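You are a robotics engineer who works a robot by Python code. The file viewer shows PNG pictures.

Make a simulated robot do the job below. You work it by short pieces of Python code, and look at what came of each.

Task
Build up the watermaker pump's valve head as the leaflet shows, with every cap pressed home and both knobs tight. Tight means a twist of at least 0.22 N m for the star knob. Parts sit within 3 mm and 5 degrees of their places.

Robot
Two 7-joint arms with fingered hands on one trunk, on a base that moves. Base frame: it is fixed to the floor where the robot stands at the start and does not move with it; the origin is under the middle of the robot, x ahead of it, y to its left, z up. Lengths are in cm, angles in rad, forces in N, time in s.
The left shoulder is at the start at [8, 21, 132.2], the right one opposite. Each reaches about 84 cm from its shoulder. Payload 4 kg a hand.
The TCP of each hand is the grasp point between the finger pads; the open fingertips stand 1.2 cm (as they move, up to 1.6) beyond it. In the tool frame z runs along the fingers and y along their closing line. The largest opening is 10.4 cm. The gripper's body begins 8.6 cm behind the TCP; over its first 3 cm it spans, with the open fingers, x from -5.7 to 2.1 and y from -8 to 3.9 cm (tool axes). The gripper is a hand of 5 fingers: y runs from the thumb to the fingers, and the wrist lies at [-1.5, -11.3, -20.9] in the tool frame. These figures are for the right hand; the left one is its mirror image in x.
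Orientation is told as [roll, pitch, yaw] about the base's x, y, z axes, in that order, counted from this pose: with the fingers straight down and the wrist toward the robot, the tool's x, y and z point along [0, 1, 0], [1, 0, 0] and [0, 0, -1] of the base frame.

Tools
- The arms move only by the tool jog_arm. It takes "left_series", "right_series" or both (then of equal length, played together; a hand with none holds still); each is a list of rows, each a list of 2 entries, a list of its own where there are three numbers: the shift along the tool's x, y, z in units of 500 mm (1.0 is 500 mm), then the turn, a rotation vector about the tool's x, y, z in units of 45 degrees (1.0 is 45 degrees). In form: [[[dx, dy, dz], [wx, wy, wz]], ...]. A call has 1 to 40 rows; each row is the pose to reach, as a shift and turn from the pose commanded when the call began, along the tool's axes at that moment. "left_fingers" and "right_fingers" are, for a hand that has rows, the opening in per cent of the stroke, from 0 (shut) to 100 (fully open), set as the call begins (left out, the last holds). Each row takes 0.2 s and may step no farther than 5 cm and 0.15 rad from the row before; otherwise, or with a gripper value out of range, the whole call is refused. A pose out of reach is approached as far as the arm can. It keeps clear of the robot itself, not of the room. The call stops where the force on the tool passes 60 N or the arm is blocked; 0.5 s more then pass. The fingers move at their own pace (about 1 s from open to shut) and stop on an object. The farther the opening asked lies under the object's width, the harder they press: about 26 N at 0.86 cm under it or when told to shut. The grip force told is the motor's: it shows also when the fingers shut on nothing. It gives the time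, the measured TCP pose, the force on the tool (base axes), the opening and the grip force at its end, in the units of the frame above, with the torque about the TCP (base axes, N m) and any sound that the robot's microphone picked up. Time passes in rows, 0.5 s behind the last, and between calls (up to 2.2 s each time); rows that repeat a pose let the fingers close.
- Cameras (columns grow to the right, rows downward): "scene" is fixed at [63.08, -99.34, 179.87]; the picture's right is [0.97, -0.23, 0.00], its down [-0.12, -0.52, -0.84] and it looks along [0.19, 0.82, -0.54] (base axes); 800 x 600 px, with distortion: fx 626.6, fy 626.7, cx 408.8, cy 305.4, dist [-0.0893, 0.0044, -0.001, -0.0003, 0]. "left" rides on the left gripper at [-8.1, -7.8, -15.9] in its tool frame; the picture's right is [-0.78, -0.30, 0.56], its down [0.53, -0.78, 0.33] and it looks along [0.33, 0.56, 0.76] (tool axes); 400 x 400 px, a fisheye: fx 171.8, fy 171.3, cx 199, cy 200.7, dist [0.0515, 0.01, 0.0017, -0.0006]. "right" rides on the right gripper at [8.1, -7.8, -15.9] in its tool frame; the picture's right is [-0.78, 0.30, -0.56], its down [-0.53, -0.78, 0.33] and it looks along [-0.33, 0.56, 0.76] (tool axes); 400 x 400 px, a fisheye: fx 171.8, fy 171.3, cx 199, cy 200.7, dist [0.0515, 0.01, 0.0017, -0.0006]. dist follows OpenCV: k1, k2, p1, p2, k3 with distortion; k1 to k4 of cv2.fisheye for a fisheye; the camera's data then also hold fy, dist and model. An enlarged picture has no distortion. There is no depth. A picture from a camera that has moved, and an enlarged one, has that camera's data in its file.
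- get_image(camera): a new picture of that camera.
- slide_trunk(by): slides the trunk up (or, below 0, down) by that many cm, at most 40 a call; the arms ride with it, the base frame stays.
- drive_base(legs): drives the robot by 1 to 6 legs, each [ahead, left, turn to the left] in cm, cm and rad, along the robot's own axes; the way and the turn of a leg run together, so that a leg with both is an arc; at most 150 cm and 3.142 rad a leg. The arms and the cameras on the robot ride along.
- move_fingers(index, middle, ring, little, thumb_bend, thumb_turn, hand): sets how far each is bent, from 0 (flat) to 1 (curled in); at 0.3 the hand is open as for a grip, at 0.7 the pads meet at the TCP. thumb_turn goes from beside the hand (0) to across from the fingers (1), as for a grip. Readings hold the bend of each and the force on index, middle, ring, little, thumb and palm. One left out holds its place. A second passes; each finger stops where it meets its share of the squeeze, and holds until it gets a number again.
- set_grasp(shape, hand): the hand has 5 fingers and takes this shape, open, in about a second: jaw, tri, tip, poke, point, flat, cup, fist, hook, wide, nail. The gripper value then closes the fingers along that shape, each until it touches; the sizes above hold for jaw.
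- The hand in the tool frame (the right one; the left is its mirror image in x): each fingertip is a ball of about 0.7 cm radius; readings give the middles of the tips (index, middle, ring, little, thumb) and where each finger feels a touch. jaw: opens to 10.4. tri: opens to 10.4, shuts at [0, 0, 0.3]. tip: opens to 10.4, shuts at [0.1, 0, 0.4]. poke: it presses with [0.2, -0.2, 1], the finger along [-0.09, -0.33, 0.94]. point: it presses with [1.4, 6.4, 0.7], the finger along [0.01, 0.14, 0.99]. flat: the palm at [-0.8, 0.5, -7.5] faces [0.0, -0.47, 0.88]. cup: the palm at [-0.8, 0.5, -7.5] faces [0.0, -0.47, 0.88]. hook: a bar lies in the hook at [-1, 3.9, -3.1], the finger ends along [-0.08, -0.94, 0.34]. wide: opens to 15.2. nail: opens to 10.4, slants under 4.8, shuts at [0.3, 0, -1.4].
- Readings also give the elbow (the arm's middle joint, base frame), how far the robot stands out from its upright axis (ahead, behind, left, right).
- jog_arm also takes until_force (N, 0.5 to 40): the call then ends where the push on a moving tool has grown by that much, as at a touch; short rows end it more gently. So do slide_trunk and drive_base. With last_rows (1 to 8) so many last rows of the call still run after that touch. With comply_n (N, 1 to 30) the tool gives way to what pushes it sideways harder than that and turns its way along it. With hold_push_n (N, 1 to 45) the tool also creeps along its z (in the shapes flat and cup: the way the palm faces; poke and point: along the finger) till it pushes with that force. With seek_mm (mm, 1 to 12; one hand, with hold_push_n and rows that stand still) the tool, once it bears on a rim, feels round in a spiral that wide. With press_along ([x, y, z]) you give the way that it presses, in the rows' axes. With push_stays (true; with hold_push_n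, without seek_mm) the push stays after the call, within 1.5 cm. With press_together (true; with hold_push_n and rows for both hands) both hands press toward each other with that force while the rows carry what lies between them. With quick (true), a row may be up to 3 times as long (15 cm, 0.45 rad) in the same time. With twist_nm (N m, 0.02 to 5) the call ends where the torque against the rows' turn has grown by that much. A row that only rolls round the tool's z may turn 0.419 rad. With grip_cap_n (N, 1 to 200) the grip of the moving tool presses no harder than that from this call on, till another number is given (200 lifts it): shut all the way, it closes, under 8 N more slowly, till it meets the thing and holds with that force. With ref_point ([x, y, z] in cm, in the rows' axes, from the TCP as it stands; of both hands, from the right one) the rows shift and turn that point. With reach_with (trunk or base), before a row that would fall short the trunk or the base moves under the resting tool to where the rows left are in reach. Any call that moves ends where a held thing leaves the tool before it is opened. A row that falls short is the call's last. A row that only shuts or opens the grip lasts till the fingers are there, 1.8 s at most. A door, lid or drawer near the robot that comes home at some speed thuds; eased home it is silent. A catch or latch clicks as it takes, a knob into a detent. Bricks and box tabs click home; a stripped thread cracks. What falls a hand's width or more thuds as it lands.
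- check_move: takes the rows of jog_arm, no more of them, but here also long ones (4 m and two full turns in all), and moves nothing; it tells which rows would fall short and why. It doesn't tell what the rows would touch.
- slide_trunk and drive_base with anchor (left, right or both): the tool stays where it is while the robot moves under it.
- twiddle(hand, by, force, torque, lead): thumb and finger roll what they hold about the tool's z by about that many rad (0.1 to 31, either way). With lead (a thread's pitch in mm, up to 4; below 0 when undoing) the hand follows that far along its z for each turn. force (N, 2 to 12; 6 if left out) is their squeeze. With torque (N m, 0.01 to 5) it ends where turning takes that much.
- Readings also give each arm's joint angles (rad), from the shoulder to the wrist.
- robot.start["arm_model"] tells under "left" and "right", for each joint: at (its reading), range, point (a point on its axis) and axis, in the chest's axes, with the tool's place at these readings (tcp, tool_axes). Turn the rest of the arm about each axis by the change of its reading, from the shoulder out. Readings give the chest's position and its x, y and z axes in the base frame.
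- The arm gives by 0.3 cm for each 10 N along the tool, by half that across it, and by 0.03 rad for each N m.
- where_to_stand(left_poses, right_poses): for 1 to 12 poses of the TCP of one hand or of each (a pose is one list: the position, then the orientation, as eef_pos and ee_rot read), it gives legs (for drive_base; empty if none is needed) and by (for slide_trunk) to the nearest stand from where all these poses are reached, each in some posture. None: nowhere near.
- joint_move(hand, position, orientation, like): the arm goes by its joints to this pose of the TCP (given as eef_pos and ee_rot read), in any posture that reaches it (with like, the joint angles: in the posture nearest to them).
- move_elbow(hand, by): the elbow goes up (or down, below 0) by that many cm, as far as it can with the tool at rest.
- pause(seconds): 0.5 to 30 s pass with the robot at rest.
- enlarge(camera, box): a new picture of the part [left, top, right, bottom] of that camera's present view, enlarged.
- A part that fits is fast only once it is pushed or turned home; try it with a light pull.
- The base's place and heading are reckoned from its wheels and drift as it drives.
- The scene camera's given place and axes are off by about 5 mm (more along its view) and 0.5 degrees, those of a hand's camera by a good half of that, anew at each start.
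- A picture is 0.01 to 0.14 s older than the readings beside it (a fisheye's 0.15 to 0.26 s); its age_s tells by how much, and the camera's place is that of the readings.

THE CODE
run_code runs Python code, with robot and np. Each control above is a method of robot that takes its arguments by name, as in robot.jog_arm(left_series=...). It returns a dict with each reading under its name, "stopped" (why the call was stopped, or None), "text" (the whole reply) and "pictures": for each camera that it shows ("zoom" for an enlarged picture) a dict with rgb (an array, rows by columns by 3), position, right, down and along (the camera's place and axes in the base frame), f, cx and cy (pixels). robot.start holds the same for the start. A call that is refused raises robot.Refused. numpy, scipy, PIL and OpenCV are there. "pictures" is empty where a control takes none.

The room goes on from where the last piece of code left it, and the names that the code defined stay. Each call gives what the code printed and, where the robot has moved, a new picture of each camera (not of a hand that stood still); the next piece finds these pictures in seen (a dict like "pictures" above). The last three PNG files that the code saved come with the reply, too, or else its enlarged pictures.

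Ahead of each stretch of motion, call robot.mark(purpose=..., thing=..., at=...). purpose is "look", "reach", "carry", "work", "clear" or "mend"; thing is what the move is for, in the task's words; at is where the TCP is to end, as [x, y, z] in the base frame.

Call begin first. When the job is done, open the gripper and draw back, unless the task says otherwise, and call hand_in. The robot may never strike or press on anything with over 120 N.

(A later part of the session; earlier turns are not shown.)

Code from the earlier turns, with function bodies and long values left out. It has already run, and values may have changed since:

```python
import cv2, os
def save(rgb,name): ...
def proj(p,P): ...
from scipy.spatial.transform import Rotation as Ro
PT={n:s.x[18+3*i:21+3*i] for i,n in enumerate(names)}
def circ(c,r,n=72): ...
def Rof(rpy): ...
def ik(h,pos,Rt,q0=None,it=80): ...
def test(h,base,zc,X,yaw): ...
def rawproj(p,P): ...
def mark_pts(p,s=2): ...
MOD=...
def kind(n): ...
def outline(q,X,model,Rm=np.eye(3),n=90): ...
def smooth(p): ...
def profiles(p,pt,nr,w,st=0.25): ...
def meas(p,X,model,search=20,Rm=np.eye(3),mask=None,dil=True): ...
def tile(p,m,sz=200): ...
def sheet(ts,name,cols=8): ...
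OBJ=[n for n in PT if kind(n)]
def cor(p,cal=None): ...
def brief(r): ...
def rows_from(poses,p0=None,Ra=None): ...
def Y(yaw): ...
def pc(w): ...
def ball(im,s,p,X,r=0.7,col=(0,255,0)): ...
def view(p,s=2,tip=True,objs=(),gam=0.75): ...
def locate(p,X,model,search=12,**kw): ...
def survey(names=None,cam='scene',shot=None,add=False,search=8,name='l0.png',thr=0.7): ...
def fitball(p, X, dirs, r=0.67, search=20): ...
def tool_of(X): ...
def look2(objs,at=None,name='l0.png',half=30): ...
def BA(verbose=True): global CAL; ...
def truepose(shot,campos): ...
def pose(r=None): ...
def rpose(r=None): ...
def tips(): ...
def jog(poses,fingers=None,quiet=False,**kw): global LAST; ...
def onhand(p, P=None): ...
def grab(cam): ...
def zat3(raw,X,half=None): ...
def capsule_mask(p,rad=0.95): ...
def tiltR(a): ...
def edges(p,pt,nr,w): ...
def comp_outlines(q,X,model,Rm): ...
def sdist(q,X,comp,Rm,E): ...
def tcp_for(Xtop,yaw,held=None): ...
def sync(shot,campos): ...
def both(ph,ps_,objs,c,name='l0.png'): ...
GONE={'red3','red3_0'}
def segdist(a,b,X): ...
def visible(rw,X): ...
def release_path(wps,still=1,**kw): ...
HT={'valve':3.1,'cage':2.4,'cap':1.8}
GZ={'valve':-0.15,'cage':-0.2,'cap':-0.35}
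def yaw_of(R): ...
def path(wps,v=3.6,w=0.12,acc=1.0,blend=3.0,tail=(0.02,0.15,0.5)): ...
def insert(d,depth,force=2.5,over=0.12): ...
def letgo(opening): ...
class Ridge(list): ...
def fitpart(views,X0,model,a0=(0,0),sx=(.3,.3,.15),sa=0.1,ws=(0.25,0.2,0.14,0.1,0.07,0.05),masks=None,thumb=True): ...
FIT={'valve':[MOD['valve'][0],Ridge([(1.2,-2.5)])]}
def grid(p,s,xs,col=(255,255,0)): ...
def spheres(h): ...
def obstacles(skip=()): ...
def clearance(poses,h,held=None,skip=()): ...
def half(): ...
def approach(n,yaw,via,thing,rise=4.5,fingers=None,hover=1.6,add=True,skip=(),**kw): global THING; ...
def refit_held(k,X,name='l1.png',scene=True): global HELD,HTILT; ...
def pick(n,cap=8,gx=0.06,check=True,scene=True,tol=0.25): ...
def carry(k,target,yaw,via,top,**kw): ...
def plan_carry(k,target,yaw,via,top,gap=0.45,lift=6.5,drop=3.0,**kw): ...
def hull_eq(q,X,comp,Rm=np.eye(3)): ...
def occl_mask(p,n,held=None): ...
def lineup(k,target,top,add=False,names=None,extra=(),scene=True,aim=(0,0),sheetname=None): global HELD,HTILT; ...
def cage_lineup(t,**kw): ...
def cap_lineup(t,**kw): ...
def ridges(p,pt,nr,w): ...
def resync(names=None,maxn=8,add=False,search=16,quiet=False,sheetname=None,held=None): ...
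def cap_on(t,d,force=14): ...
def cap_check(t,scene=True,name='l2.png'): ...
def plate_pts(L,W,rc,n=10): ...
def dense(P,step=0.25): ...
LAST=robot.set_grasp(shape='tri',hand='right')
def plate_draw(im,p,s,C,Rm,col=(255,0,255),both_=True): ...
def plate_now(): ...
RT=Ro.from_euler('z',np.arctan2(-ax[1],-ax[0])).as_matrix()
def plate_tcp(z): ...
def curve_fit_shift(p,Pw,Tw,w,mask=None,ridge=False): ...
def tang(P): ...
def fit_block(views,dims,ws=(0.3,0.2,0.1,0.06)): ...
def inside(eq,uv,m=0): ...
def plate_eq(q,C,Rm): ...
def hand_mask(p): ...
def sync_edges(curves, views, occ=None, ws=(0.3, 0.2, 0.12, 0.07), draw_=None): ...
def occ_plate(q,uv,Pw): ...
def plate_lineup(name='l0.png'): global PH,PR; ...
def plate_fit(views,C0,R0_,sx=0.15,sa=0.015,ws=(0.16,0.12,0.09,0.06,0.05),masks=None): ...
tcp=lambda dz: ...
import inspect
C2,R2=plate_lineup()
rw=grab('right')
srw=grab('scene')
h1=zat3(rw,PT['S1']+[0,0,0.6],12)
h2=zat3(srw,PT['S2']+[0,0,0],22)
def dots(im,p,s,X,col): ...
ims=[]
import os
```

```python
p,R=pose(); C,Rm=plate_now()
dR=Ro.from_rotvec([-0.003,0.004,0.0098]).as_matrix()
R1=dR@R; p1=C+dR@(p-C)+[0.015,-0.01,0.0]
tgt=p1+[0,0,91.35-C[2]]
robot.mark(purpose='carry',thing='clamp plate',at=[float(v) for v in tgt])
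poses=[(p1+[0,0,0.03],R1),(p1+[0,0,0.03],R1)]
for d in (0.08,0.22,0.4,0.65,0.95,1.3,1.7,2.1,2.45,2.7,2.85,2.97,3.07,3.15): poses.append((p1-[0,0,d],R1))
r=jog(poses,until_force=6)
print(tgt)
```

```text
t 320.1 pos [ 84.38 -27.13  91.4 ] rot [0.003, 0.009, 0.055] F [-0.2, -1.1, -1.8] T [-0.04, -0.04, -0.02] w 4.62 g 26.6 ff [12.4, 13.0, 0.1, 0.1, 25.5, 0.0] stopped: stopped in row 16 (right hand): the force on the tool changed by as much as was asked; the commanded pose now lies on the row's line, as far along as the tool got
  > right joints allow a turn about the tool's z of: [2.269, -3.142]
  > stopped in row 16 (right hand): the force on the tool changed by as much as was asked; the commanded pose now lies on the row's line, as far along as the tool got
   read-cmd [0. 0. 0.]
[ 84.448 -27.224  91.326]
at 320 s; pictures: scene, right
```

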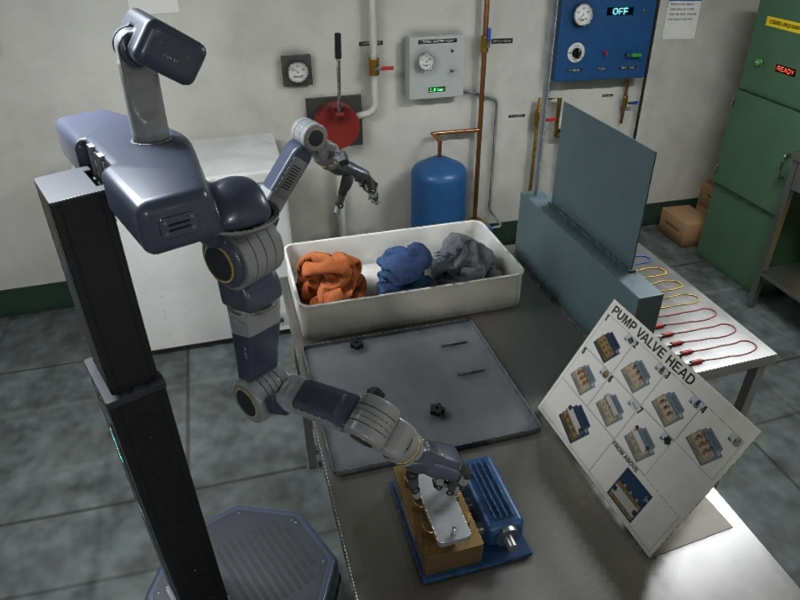

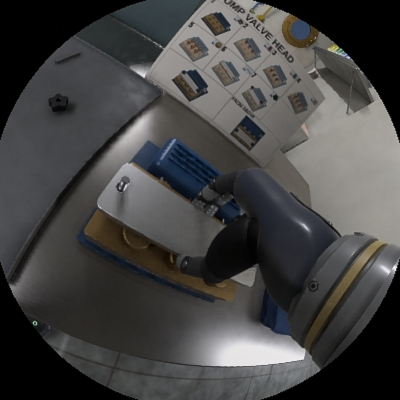

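```python
C2,R2=plate_lineup()
rw=grab('right'); srw=grab('scene')
k1=zat3(rw,PT['knob1'],20); k1s=zat3(srw,PT['knob1'],24); k2s=zat3(srw,PT['knob2'],24)
save(np.hstack([view(k1,1.5,tip=False,objs=[(PT['knob1'],'knob')],gam=0.5),view(k1s,0.75,tip=False,objs=[(PT['knob1'],'knob')],gam=0.5).repeat(1,0)[:450].tolist() and np.pad(view(k1s,0.75,tip=False,objs=[(PT['knob1'],'knob')],gam=0.5),((0,150),(0,0),(0,0)))[:600],np.pad(view(k2s,0.75,tip=False,objs=[(PT['knob2'],'knob')],gam=0.5),((0,150),(0,0),(0,0)))[:600]]),'k.png')
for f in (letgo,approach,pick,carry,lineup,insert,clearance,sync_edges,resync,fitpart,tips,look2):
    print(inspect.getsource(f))
```

```text
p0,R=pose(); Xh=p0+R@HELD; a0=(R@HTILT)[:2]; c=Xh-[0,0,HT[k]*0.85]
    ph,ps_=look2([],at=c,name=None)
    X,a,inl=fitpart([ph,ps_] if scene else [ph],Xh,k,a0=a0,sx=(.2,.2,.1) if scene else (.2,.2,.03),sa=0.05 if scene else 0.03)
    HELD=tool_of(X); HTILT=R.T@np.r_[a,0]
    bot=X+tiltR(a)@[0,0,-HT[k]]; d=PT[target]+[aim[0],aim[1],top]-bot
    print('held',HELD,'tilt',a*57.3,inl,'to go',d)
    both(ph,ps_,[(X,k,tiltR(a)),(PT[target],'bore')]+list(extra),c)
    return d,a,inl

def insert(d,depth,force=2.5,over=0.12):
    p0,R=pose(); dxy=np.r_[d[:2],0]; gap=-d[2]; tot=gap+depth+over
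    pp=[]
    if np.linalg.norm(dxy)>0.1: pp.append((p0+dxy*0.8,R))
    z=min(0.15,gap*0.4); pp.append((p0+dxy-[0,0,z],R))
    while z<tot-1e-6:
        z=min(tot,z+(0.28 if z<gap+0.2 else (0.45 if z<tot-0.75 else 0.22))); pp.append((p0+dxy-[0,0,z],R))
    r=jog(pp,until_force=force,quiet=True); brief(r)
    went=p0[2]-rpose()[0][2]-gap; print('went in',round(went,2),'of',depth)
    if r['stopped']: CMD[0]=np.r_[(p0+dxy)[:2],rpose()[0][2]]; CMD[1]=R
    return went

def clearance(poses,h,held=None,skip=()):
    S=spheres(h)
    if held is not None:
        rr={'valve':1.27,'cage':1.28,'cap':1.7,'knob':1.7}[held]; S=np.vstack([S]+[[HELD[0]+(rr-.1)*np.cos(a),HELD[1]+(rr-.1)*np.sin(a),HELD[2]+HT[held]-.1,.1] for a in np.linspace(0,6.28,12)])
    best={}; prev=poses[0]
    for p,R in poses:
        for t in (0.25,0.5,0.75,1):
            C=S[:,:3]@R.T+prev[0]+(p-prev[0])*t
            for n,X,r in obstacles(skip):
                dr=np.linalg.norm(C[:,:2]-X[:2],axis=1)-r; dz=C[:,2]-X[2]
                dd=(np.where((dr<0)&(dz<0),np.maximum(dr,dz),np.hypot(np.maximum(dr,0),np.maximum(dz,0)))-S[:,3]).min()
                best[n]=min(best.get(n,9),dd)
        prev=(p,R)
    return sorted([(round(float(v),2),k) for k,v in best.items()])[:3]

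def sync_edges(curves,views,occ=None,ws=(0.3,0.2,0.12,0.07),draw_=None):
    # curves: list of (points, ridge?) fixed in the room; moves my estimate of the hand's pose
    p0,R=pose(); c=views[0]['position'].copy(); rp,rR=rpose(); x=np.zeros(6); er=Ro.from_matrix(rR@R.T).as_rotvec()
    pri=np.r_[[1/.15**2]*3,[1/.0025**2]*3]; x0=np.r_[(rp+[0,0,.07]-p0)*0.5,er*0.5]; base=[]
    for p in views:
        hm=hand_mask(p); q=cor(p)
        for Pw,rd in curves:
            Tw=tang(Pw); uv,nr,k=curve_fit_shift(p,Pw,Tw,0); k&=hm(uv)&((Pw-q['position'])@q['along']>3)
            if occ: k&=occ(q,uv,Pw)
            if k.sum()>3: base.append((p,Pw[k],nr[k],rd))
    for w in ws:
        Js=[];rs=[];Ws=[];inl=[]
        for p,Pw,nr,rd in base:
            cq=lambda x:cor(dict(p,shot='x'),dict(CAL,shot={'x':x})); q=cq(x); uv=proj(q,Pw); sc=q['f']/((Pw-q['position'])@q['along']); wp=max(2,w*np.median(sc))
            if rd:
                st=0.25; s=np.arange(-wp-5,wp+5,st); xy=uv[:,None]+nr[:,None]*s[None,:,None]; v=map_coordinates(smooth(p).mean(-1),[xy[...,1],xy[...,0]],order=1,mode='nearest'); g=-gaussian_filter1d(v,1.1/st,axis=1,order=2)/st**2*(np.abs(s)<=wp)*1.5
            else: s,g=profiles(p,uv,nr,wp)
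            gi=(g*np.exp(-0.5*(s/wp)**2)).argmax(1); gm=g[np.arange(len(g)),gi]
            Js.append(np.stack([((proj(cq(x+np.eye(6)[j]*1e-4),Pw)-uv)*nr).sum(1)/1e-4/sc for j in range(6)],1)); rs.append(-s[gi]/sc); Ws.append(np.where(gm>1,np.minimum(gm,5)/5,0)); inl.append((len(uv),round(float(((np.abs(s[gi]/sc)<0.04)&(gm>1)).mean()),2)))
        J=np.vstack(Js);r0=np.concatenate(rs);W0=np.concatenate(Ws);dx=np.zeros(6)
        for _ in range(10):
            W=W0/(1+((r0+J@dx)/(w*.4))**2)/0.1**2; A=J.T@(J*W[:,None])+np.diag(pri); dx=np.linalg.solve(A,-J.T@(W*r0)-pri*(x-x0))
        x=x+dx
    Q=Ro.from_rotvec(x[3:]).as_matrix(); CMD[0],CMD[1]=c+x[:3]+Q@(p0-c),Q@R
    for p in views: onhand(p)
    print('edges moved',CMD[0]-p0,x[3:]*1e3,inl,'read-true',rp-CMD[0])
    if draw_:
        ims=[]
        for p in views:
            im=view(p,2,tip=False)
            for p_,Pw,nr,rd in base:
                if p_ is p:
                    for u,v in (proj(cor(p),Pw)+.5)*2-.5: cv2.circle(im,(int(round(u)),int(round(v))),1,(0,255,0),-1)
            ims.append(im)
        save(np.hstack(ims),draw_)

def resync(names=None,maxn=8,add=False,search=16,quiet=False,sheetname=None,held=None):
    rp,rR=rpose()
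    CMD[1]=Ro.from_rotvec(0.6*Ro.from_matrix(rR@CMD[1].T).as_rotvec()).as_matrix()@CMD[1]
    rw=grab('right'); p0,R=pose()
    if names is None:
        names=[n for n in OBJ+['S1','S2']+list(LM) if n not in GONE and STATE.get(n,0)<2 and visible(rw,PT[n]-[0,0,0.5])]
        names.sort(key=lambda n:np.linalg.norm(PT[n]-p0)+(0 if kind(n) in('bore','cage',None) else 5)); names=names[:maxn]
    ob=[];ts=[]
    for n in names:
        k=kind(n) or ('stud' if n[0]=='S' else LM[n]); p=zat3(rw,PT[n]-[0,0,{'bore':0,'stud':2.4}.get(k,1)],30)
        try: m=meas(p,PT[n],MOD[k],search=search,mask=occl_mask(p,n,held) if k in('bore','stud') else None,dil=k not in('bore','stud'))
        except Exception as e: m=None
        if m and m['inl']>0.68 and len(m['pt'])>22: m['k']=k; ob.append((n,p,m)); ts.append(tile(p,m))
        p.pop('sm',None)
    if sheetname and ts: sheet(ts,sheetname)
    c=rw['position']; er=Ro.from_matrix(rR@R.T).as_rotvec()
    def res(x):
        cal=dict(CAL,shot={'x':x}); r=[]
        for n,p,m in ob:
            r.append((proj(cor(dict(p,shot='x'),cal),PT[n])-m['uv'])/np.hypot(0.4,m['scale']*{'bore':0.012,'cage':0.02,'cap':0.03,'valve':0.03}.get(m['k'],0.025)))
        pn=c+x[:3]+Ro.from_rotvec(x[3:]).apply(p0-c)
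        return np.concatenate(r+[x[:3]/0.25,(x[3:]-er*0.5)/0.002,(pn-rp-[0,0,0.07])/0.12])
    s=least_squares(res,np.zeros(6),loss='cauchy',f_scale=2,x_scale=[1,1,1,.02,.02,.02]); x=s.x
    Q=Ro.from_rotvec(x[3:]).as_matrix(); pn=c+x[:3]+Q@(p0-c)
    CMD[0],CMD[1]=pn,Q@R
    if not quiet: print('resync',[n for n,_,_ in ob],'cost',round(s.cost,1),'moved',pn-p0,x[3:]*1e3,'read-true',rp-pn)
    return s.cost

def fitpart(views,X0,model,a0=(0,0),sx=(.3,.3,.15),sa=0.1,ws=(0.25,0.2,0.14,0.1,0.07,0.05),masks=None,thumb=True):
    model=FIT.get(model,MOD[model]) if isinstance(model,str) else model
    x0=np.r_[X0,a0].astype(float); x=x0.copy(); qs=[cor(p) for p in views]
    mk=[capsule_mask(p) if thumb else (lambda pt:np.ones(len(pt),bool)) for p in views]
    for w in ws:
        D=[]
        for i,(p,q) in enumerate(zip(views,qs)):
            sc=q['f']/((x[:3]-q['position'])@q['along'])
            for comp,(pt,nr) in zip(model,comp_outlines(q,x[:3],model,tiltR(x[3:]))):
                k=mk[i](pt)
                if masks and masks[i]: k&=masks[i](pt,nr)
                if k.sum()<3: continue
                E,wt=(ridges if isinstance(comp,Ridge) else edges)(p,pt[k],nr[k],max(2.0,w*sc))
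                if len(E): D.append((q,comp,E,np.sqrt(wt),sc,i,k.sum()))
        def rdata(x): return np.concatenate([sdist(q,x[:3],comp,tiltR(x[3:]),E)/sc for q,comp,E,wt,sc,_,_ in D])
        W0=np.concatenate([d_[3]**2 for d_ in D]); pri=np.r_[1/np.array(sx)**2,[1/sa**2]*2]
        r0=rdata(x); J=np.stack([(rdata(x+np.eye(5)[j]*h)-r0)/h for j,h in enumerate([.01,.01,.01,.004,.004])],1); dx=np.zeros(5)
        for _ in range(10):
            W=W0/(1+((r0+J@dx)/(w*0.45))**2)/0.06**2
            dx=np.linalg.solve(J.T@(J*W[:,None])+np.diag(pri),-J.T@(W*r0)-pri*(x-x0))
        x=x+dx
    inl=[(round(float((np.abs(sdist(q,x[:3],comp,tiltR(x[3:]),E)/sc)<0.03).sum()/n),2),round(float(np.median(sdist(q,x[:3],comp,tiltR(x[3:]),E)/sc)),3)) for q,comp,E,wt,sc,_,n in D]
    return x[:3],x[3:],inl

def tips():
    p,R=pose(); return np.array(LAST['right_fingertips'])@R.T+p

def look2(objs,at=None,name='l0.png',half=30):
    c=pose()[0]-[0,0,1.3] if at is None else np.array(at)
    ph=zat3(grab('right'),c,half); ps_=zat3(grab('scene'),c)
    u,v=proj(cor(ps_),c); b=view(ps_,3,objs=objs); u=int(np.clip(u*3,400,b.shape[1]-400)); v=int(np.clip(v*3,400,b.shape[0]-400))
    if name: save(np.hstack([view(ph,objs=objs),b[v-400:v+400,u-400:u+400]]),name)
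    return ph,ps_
at 320 s; pictures: l1.png, l0.png, k.png
```

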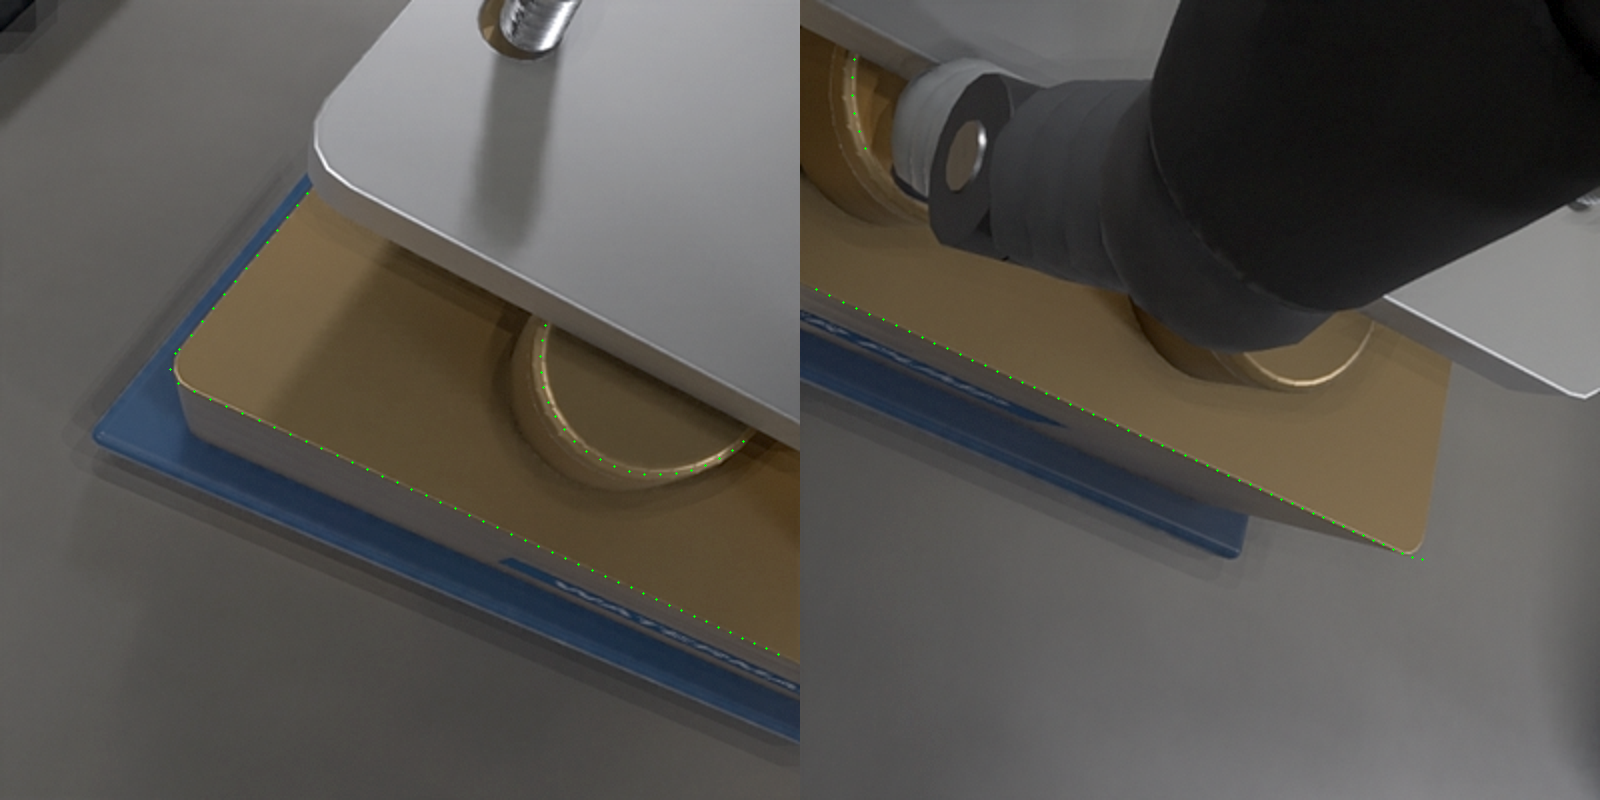

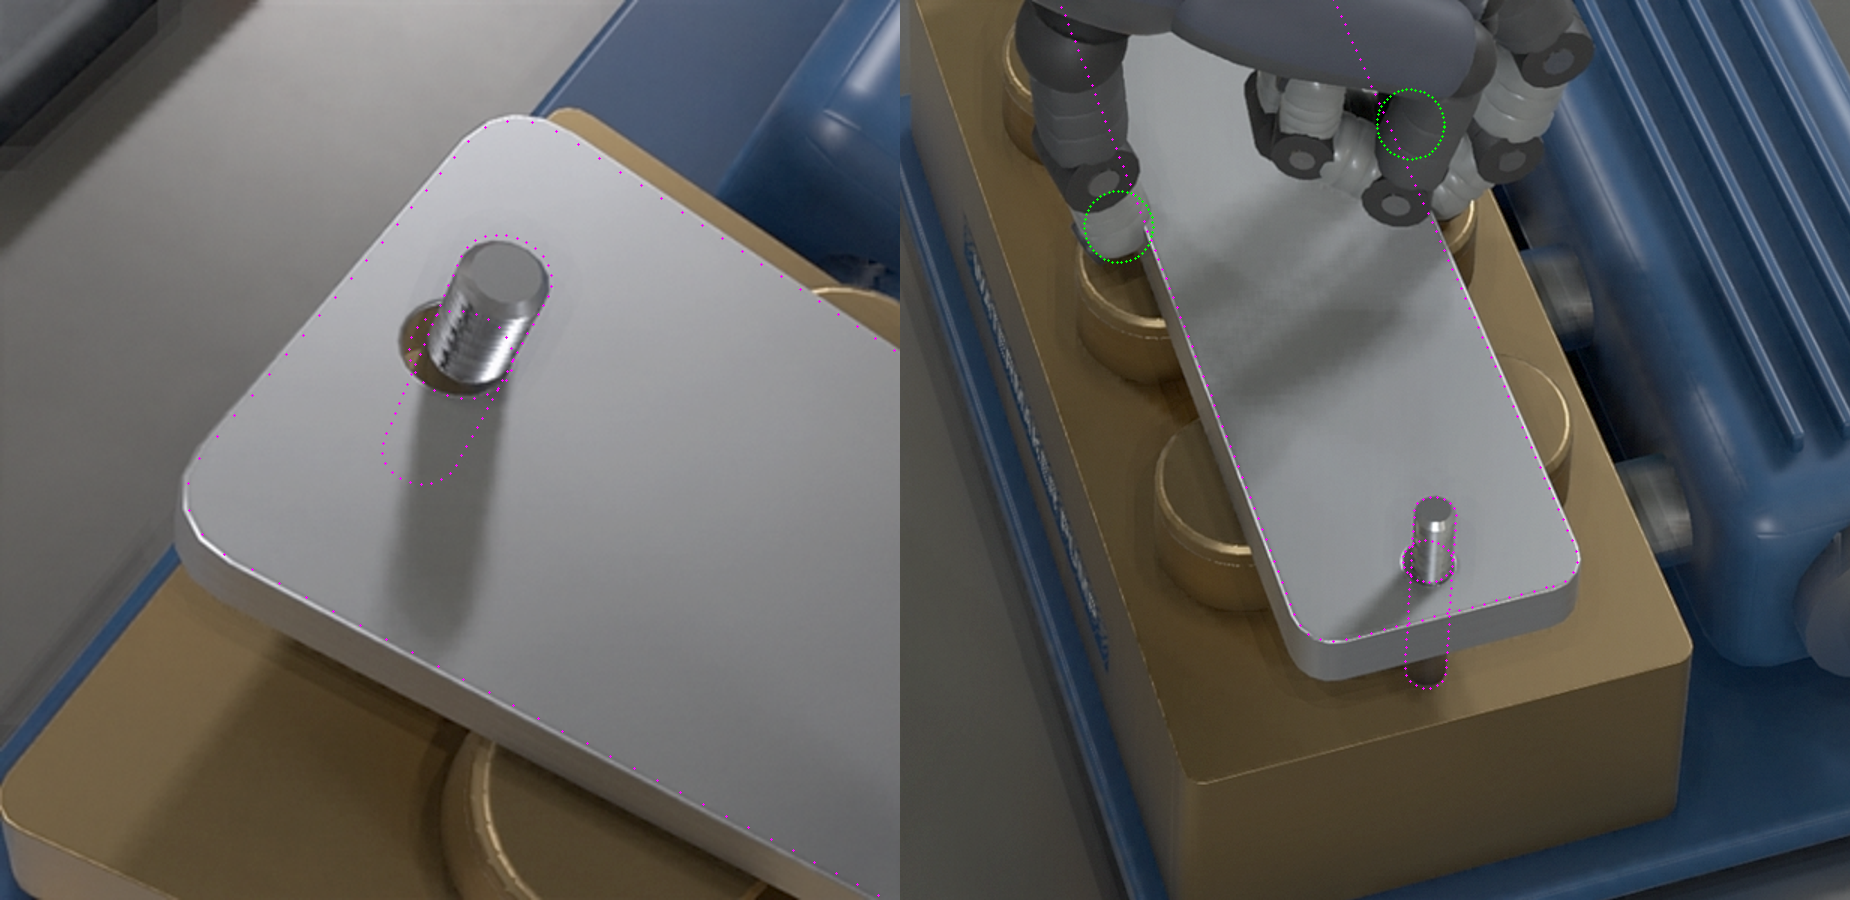

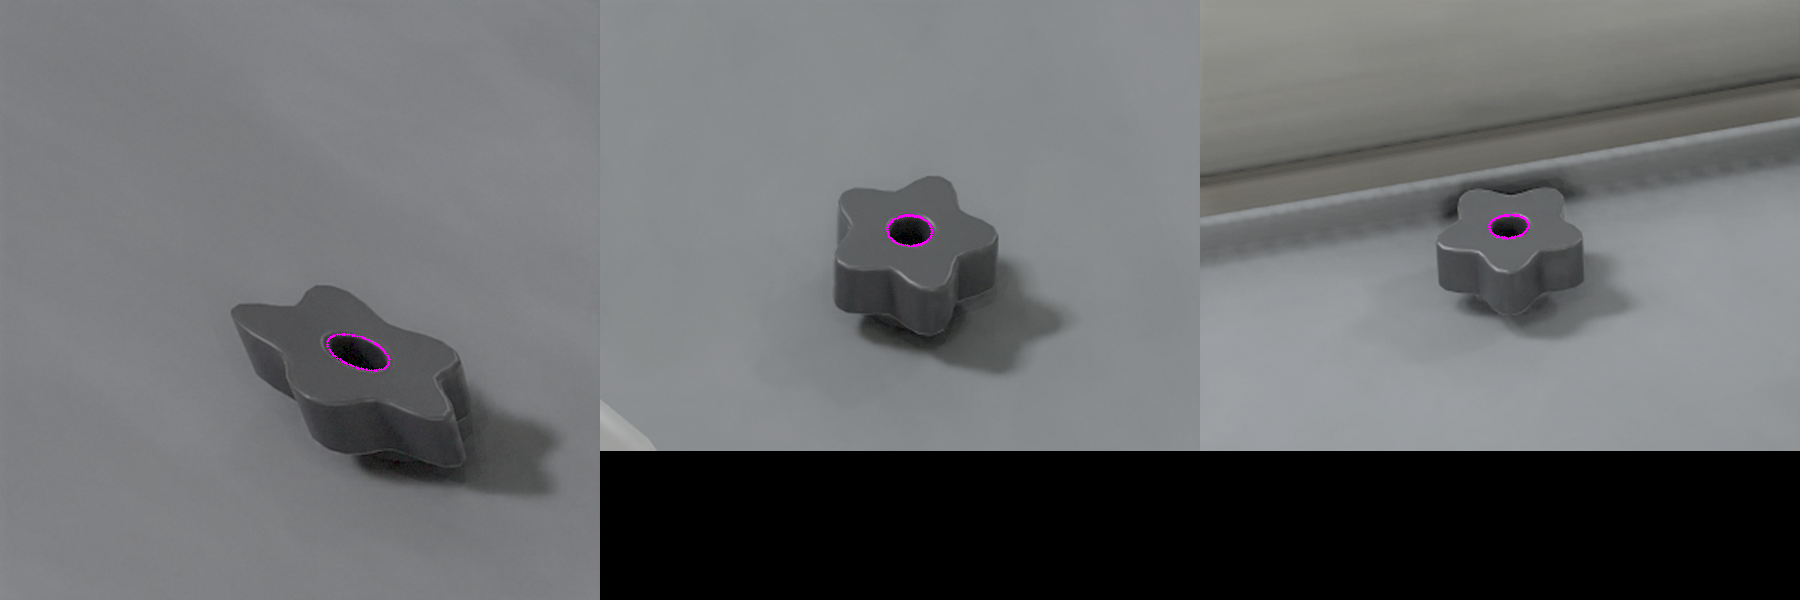

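```python
print(C2,Ro.from_matrix(R2@RT.T).as_rotvec()*57.3,(PT['S1']+PT['S2'])/2, pose()[0], rpose()[0])
print(HT,GZ,LAST['right_fingertips'])
```

```text
[ 84.35  -27.487  91.463] [-0.938 -0.533  0.079] [ 84.44  -27.512  93.142] [ 84.405 -27.174  91.365] [ 84.38 -27.13  91.4 ]
{'valve': 3.1, 'cage': 2.4, 'cap': 1.8} {'valve': -0.22, 'cage': -0.17, 'cap': -0.27} [[0.91, 3.34, 0.4], [-0.9, 3.2, 0.38], [-2.53, -0.4, -6.52], [-3.65, -0.54, -7.04], [-0.01, -3.3, 0.36]]
at 320 s; pictures: none, as the robot has not moved
```

```python
def ortho(p,X,half=2.5,n=500,z=None,gam=0.5):
    g=np.linspace(-half,half,n); A,B=np.meshgrid(g,g)
    P=np.stack([X[0]-B,X[1]-A,np.full_like(A,X[2] if z is None else z)],-1).reshape(-1,3)
    uv=proj(cor(p),P).reshape(n,n,2).astype(np.float32)
    im=cv2.remap(p['rgb'],uv[...,0],uv[...,1],cv2.INTER_CUBIC)
    im=np.clip(255*(im/255.)**gam,0,255).astype(np.uint8)
    for r_ in (0.45,1.2,1.7): cv2.circle(im,(n//2,n//2),int(r_/half*n/2),(255,0,255),1)
    return im
k1=zat3(rw,PT['knob1'],30); k1s=zat3(srw,PT['knob1']); k2s=zat3(srw,PT['knob2'])
save(np.hstack([ortho(k1,PT['knob1']),ortho(k1s,PT['knob1']),ortho(k2s,PT['knob2'])]),'k.png')
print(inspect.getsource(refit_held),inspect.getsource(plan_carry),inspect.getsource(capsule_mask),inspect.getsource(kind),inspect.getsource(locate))
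print(MOD['knob'],MOD['cap'],FIT.keys(),PT['knob1'],PT['knob2'],[n for n in OBJ if n not in GONE])
```

```text
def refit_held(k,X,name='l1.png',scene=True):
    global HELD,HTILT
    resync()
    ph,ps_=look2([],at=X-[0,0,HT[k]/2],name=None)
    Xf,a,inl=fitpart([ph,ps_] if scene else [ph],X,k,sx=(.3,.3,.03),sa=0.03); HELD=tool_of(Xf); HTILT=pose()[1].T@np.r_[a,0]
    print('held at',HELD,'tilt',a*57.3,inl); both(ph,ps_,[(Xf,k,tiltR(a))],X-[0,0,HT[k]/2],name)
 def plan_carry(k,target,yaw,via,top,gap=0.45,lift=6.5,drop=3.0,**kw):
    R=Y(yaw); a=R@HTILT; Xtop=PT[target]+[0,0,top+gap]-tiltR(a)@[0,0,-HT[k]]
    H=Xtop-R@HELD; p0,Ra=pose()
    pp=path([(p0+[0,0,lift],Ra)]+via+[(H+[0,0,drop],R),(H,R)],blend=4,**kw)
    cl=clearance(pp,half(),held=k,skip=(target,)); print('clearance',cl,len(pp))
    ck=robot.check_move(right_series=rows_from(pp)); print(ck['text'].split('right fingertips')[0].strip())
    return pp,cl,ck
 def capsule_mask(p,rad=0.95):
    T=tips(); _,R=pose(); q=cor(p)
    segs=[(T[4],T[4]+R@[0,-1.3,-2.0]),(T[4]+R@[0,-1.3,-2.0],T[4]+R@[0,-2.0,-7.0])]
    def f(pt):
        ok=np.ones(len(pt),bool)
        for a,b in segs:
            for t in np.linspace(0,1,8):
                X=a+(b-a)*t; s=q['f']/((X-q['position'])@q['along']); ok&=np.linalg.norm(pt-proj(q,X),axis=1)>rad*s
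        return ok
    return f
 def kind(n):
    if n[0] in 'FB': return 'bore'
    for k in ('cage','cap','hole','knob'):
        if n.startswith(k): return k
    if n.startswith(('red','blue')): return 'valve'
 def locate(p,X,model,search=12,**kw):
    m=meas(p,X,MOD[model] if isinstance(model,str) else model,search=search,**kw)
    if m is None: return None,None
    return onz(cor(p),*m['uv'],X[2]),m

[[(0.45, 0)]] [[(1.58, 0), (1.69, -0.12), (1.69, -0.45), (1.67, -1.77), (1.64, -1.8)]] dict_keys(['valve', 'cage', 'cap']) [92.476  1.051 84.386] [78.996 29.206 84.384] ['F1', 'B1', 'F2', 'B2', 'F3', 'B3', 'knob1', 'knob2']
at 320 s; pictures: k.png
```

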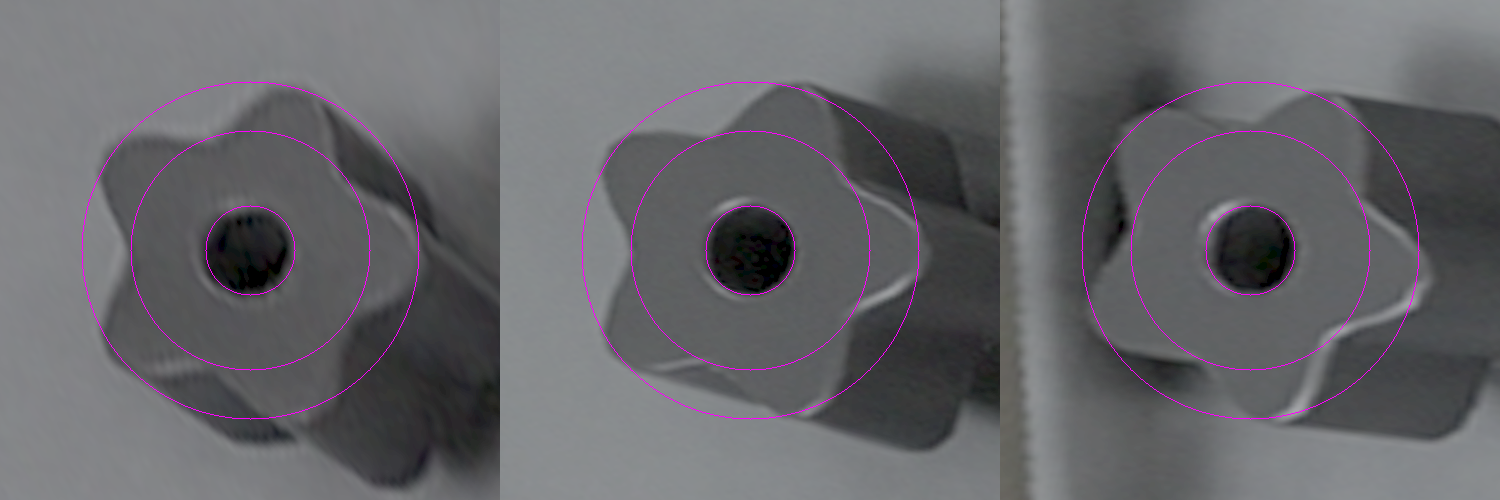

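```python
HT['knob']=1.91; GZ['knob']=-0.2
THING='clamp plate'
letgo(7.2)
THING='star knob'
YK=np.radians(18); G=PT['knob1']+[0,0,GZ['knob']]
p0,R=pose()
pp=path([(p0+[0,0,6.0],R),(np.array([89.5,-8,97.0]),Y(0.25)),(G+[0,0,7.5],Y(YK)),(G+[0,0,3.0],Y(YK))],blend=4)
print(len(pp),np.array([q[0] for q in pp]).round(1).tolist())
ck=robot.check_move(right_series=rows_from(pp)); print(ck['text'].split('right fingertips')[0].strip())
assert 'every row is in reach' in ck['text'] and max(LAST['right_finger forces'])<1
robot.mark(purpose='reach',thing=THING,at=[float(v) for v in G])
r=jog(pp); assert not r['stopped']
LAST=robot.set_grasp(shape='tip',hand='right'); brief(LAST); print(LAST['right_fingertips'])
```

```text
opened 7.29 [0.1, 0.0, 0.0, 0.1, 0.1, 0.0] [0.2, 0.4, -0.1]
18 [[84.4, -27.2, 92.0], [84.4, -27.2, 93.6], [84.6, -26.5, 96.0], [85.4, -23.6, 97.3], [86.2, -20.3, 97.2], [87.1, -17.0, 97.2], [88.0, -13.7, 97.1], [88.9, -10.4, 97.0], [89.8, -7.2, 96.3], [90.7, -4.3, 94.8], [91.6, -1.5, 93.1], [92.3, 0.5, 91.0], [92.5, 1.0, 89.0], [92.5, 1.1, 87.9], [92.5, 1.1, 87.4], [92.5, 1.1, 87.2], [92.5, 1.1, 87.2], [92.5, 1.1, 87.2]]
every row is in reach
t 325.9 pos [92.52  1.03 87.09] rot [0.001, 0.005, 0.314] F [0.2, -0.4, 1.0] T [-0.04, -0.03, 0.01] w 7.23 g 0.0 ff [0.1, 0.1, 0.1, 0.0, 0.0, 0.0] stopped: None
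  > right joints allow a turn about the tool's z of: [1.92, -3.491]
   read-cmd [ 0.044 -0.021 -0.096]
t 326.8 pos [92.52  1.02 87.1 ] rot [0.001, 0.005, 0.314] F [0.4, 0.5, 0.0] T [-0.04, -0.01, 0.0] w 9.2 g 0.0 ff [0.0, 0.1, 0.0, 0.0, 0.0, 0.1] stopped: None
[[0.12, 5.78, 0.21], [-0.85, -0.24, -4.48], [-2.49, -0.71, -5.52], [-3.6, -0.91, -6.18], [0.03, -5.95, 0.16]]
at 327 s; pictures: scene, right
```

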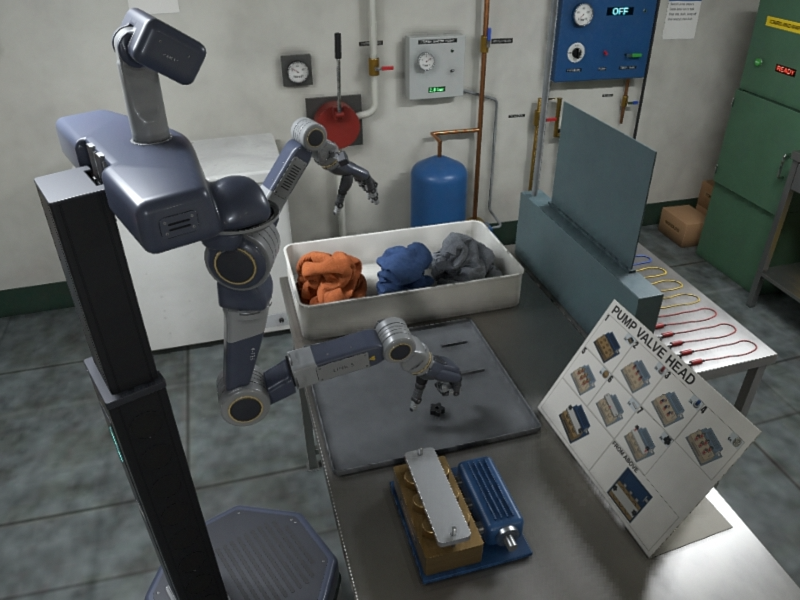

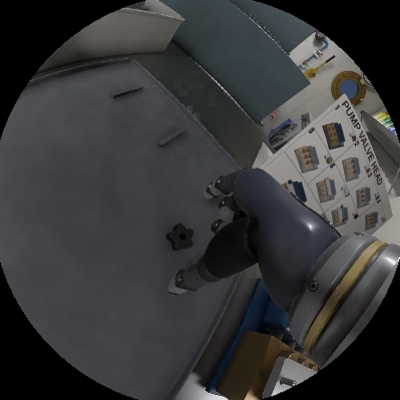

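```python
rw=grab('right'); srw=grab('scene')
k1=zat3(rw,PT['knob1']-[0,0,.7],26); k1s=zat3(srw,PT['knob1'])
X,m=locate(k1,PT['knob1'],'knob',search=20); print(X-PT['knob1'],m['inl'])
Cp=np.array([84.40,-27.49,91.36])
ps1=zat3(srw,Cp+[0,6,-1]); ps2=zat3(srw,Cp+[0,-6,-1])
Cp,Rp,info,sd=plate_fit([ps1,ps2],Cp,RT,sa=0.01,sx=0.15); print(Cp,Ro.from_matrix(Rp@RT.T).as_rotvec()*57.3,info,sd)
save(np.hstack([view(k1,2,gam=0.5,objs=[(PT['knob1'],'knob')]),ortho(k1,X,n=800)]),'k.png')
save(np.hstack([plate_draw(view(ps1,1.1,tip=False),ps1,1.1,Cp,Rp),plate_draw(view(ps2,1.1,tip=False),ps2,1.1,Cp,Rp)]),'l0.png')
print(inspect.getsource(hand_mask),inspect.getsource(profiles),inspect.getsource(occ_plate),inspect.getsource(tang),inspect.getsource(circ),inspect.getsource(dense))
```

```text
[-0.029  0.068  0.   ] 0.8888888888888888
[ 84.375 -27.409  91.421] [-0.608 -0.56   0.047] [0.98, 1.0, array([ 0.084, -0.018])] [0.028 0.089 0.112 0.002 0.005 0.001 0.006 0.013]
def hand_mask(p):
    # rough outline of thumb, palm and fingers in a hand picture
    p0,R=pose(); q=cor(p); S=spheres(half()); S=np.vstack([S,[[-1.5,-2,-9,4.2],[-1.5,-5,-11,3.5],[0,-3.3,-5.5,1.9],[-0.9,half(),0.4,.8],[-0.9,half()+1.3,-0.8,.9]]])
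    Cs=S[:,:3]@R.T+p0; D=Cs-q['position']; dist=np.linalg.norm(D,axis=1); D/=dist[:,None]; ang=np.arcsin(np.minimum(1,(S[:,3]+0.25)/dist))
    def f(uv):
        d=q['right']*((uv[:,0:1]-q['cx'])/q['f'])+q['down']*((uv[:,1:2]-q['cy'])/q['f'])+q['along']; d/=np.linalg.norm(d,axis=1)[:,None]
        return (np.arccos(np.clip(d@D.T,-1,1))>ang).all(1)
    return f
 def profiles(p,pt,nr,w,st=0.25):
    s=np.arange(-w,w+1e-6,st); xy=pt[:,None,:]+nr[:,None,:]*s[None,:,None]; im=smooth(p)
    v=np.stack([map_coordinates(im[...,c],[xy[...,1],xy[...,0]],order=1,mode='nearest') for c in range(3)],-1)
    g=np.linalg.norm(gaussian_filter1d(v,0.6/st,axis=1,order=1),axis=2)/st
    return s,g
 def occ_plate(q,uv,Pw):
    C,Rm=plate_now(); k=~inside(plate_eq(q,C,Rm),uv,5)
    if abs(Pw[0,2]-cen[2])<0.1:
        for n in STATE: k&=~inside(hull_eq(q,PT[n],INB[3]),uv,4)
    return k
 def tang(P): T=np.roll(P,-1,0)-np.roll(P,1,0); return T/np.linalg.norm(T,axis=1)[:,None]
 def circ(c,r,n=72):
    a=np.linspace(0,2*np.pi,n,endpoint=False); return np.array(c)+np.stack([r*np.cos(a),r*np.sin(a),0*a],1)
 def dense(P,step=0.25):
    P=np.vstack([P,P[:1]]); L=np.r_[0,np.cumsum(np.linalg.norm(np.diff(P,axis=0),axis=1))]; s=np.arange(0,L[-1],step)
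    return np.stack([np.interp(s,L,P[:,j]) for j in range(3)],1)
at 331 s; pictures: k.png, l0.png
```

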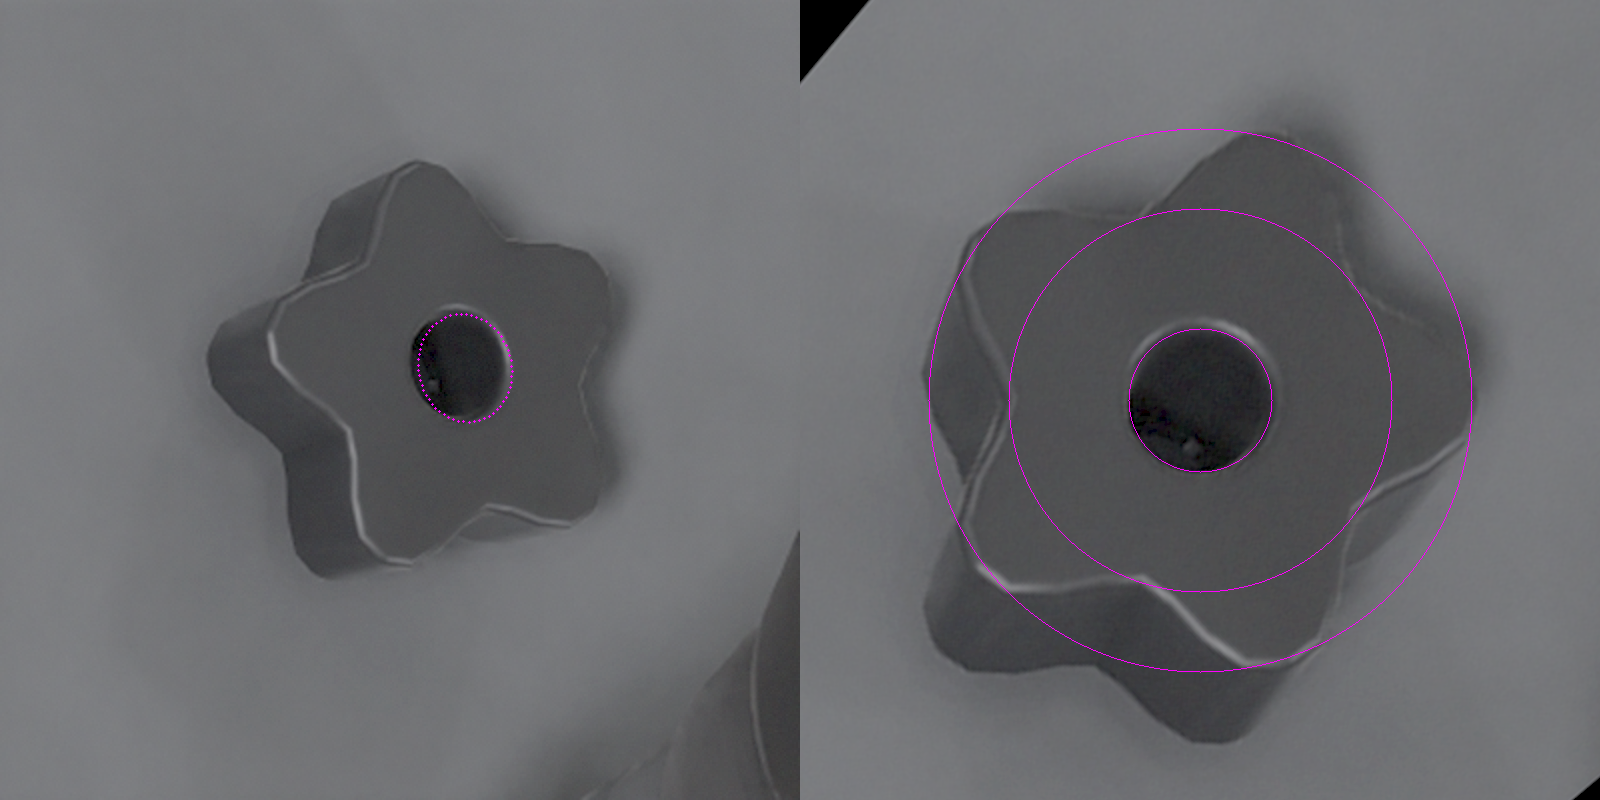

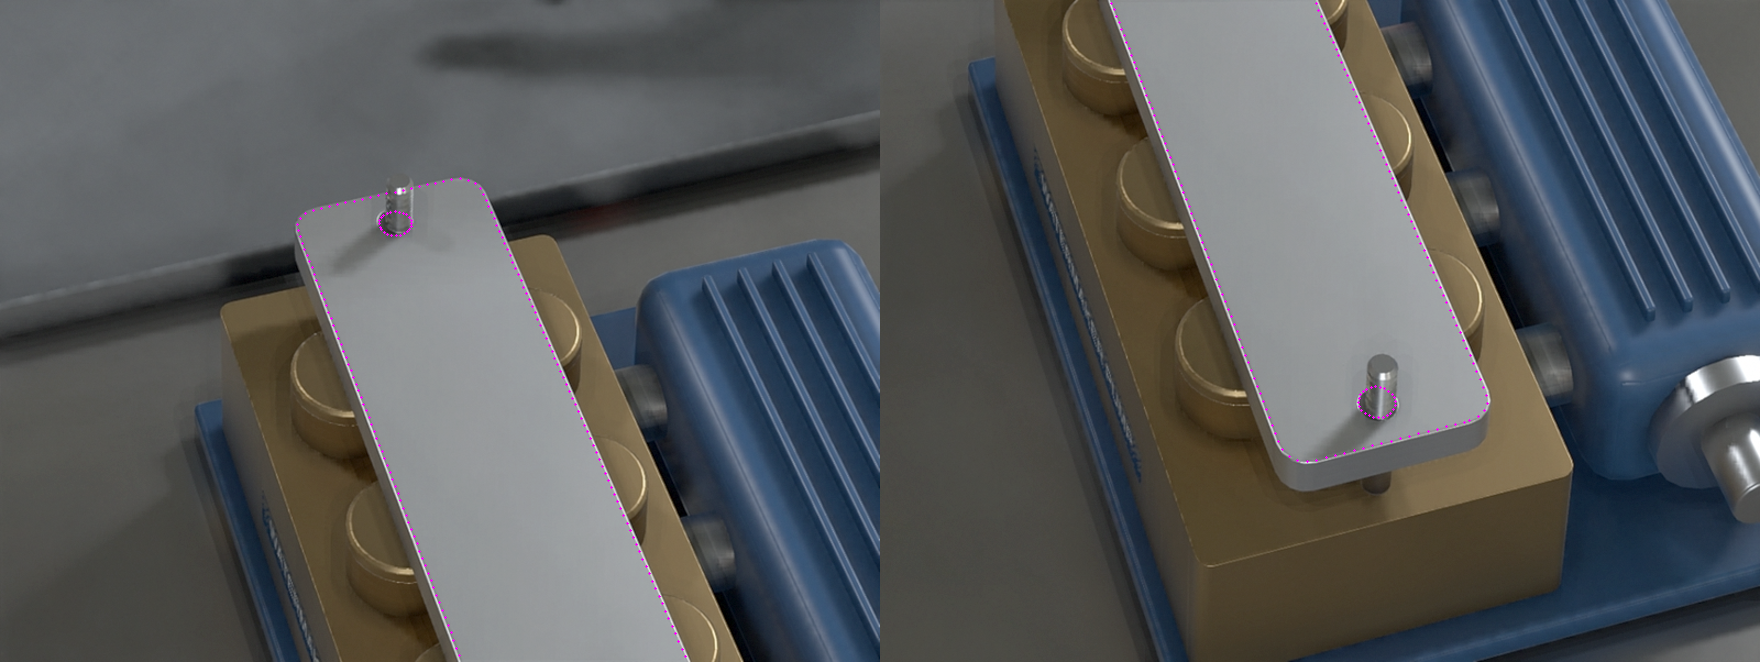

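```python
KS=dict(r0=1.21,dr=0.545,pw=1.45,th=1.2)
def star(n=100,z=0,grow=0):
    a=np.linspace(0,2*np.pi,n,endpoint=False); r=KS['r0']+grow+KS['dr']*np.abs(np.cos(2.5*a))**KS['pw']
    return np.stack([r*np.cos(a),r*np.sin(a),z+0*a],1)
from matplotlib.path import Path as MPath
```

```text
Traceback (most recent call last):
  File "code84", line 5, in <module>
    from matplotlib.path import Path as MPath
ModuleNotFoundError: No module named 'matplotlib'
at 331 s; pictures: none, as the robot has not moved
```

```python
def inpoly(poly,uv,margin=0):
    c=poly.astype(np.float32).reshape(-1,1,2)
    return np.array([cv2.pointPolygonTest(c,(float(u),float(v)),True)>margin for u,v in uv])
def knob_curves():
    return [star(100,-0.03),star(100,-KS['th']),circ([0,0,-0.03],0.45,36)]
def knob_vis(p,X,Rk,hand=True,extra=None):
    q=cor(p); out=[]; W=lambda P:P@Rk.T+X; cs=knob_curves(); sc=q['f']/((X-q['position'])@q['along'])
    layers=[proj(q,W(star(100,z))) for z in np.linspace(-0.03,-KS['th']+0.2,7)]
    hm=hand_mask(p) if hand else (lambda uv:np.ones(len(uv),bool))
    for i,P in enumerate(cs):
        uv=proj(q,W(P)); H,Wd=p['rgb'].shape[:2]; k=(uv[:,0]>8)&(uv[:,0]<Wd-8)&(uv[:,1]>8)&(uv[:,1]<H-8)&hm(uv)
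        if i==1:
            for L in layers: k&=~inpoly(L,uv,-0.02*sc)
        if extra: k&=extra(p,uv,i)
        out.append(k)
    return out
def knob_fit(views,X0,R0_,sx=(.2,.2,.1),sa=0.05,sp=0.15,ws=(0.2,0.14,0.1,0.07,0.05),hand=True,extra=None):
    cs=knob_curves(); P=np.vstack(cs); T=np.vstack([tang(a) for a in cs]); x=np.zeros(6); pri=np.r_[1/np.array(sx)**2,1/sa**2,1/sa**2,1/sp**2]
    cz=np.array([0,0,0.])
    tr=lambda x,k:P[k]@(Ro.from_rotvec(x[3:]).as_matrix()@R0_).T+X0+x[:3]
    for w in ws:
        Js=[];rs=[];Ws=[];info=[]; Rk=Ro.from_rotvec(x[3:]).as_matrix()@R0_
        for p in views:
            q=cor(p); k=np.concatenate(knob_vis(p,X0+x[:3],Rk,hand,extra))
            if k.sum()<5: info.append(None); continue
            Xw=tr(x,k); uv=proj(q,Xw); t2=proj(q,Xw+0.01*T[k]@Rk.T)-uv; t2/=np.linalg.norm(t2,axis=1)[:,None]; nr=np.stack([t2[:,1],-t2[:,0]],1)
            sc=q['f']/((Xw-q['position'])@q['along']); wp=max(2,w*np.median(sc)); s,g=profiles(p,uv,nr,wp); gi=(g*np.exp(-0.5*(s/wp)**2)).argmax(1); gm=g[np.arange(len(g)),gi]
            J=np.stack([((proj(q,tr(x+np.eye(6)[j]*1e-3,k))-uv)*nr).sum(1)/1e-3/sc for j in range(6)],1)
            Js.append(J); rs.append(-s[gi]/sc); Ws.append(np.where((gm>1)&(gi>0)&(gi<len(s)-1),np.minimum(gm,5)/5,0)); info.append((int(k.sum()),round(float(((np.abs(s[gi]/sc)<0.04)&(gm>1)).mean()),2)))
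        J=np.vstack(Js); r0=np.concatenate(rs); W0=np.concatenate(Ws); dx=np.zeros(6)
        for _ in range(10):
            W=W0/(1+((r0+J@dx)/(w*0.5))**2)/0.07**2; A=J.T@(J*W[:,None])+np.diag(pri); dx=np.linalg.solve(A,-J.T@(W*r0)-pri*x)
        x=x+dx
    return X0+x[:3],Ro.from_rotvec(x[3:]).as_matrix()@R0_,info,np.sqrt(np.diag(np.linalg.inv(A)))
def knob_draw(im,p,s,X,Rk,hand=True):
    for P,k in zip(knob_curves(),knob_vis(p,X,Rk,hand)): 
        if k.any(): dots(im,p,s,P[k]@Rk.T+X,(255,0,255))
    return im
def Rz(a): return Ro.from_rotvec([0,0,a]).as_matrix()
def ktilt(Rk): return np.degrees(Rk[:2,2]).round(1), round(float(np.degrees(np.arctan2(Rk[1,0],Rk[0,0]))),1)
Xk,Rk,info,sd=knob_fit([k1],PT['knob1'],Rz(np.radians(-90)),sx=(.2,.2,.02),sa=0.02)
print(Xk,ktilt(Rk),info,sd)
Xs,Rs_,info,sd=knob_fit([k1s],PT['knob1'],Rz(np.radians(-90)),sx=(.2,.2,.02),sa=0.02)
print(Xs,ktilt(Rs_),info,sd)
def crop(im,p,s,X,h=400):
    u,v=proj(cor(p),X); u=int(np.clip(u*s,h,im.shape[1]-h)); v=int(np.clip(v*s,h,im.shape[0]-h)); return im[v-h:v+h,u-h:u+h]
save(np.hstack([knob_draw(view(k1,2,gam=0.5),k1,2,Xk,Rk),crop(knob_draw(view(k1s,4,gam=0.5),k1s,4,Xs,Rs_),k1s,4,Xs)]),'k.png')
```

```text
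[92.474  1.105 84.383] (array([ 0.4, -0.1]), -90.1) [(173, 0.99)] [0.014 0.012 0.02  0.014 0.013 0.012]
[92.472  1.059 84.385] (array([0.1, 0.5]), -89.5) [(179, 0.95)] [0.012 0.024 0.02  0.01  0.012 0.014]
at 331 s; pictures: k.png
```

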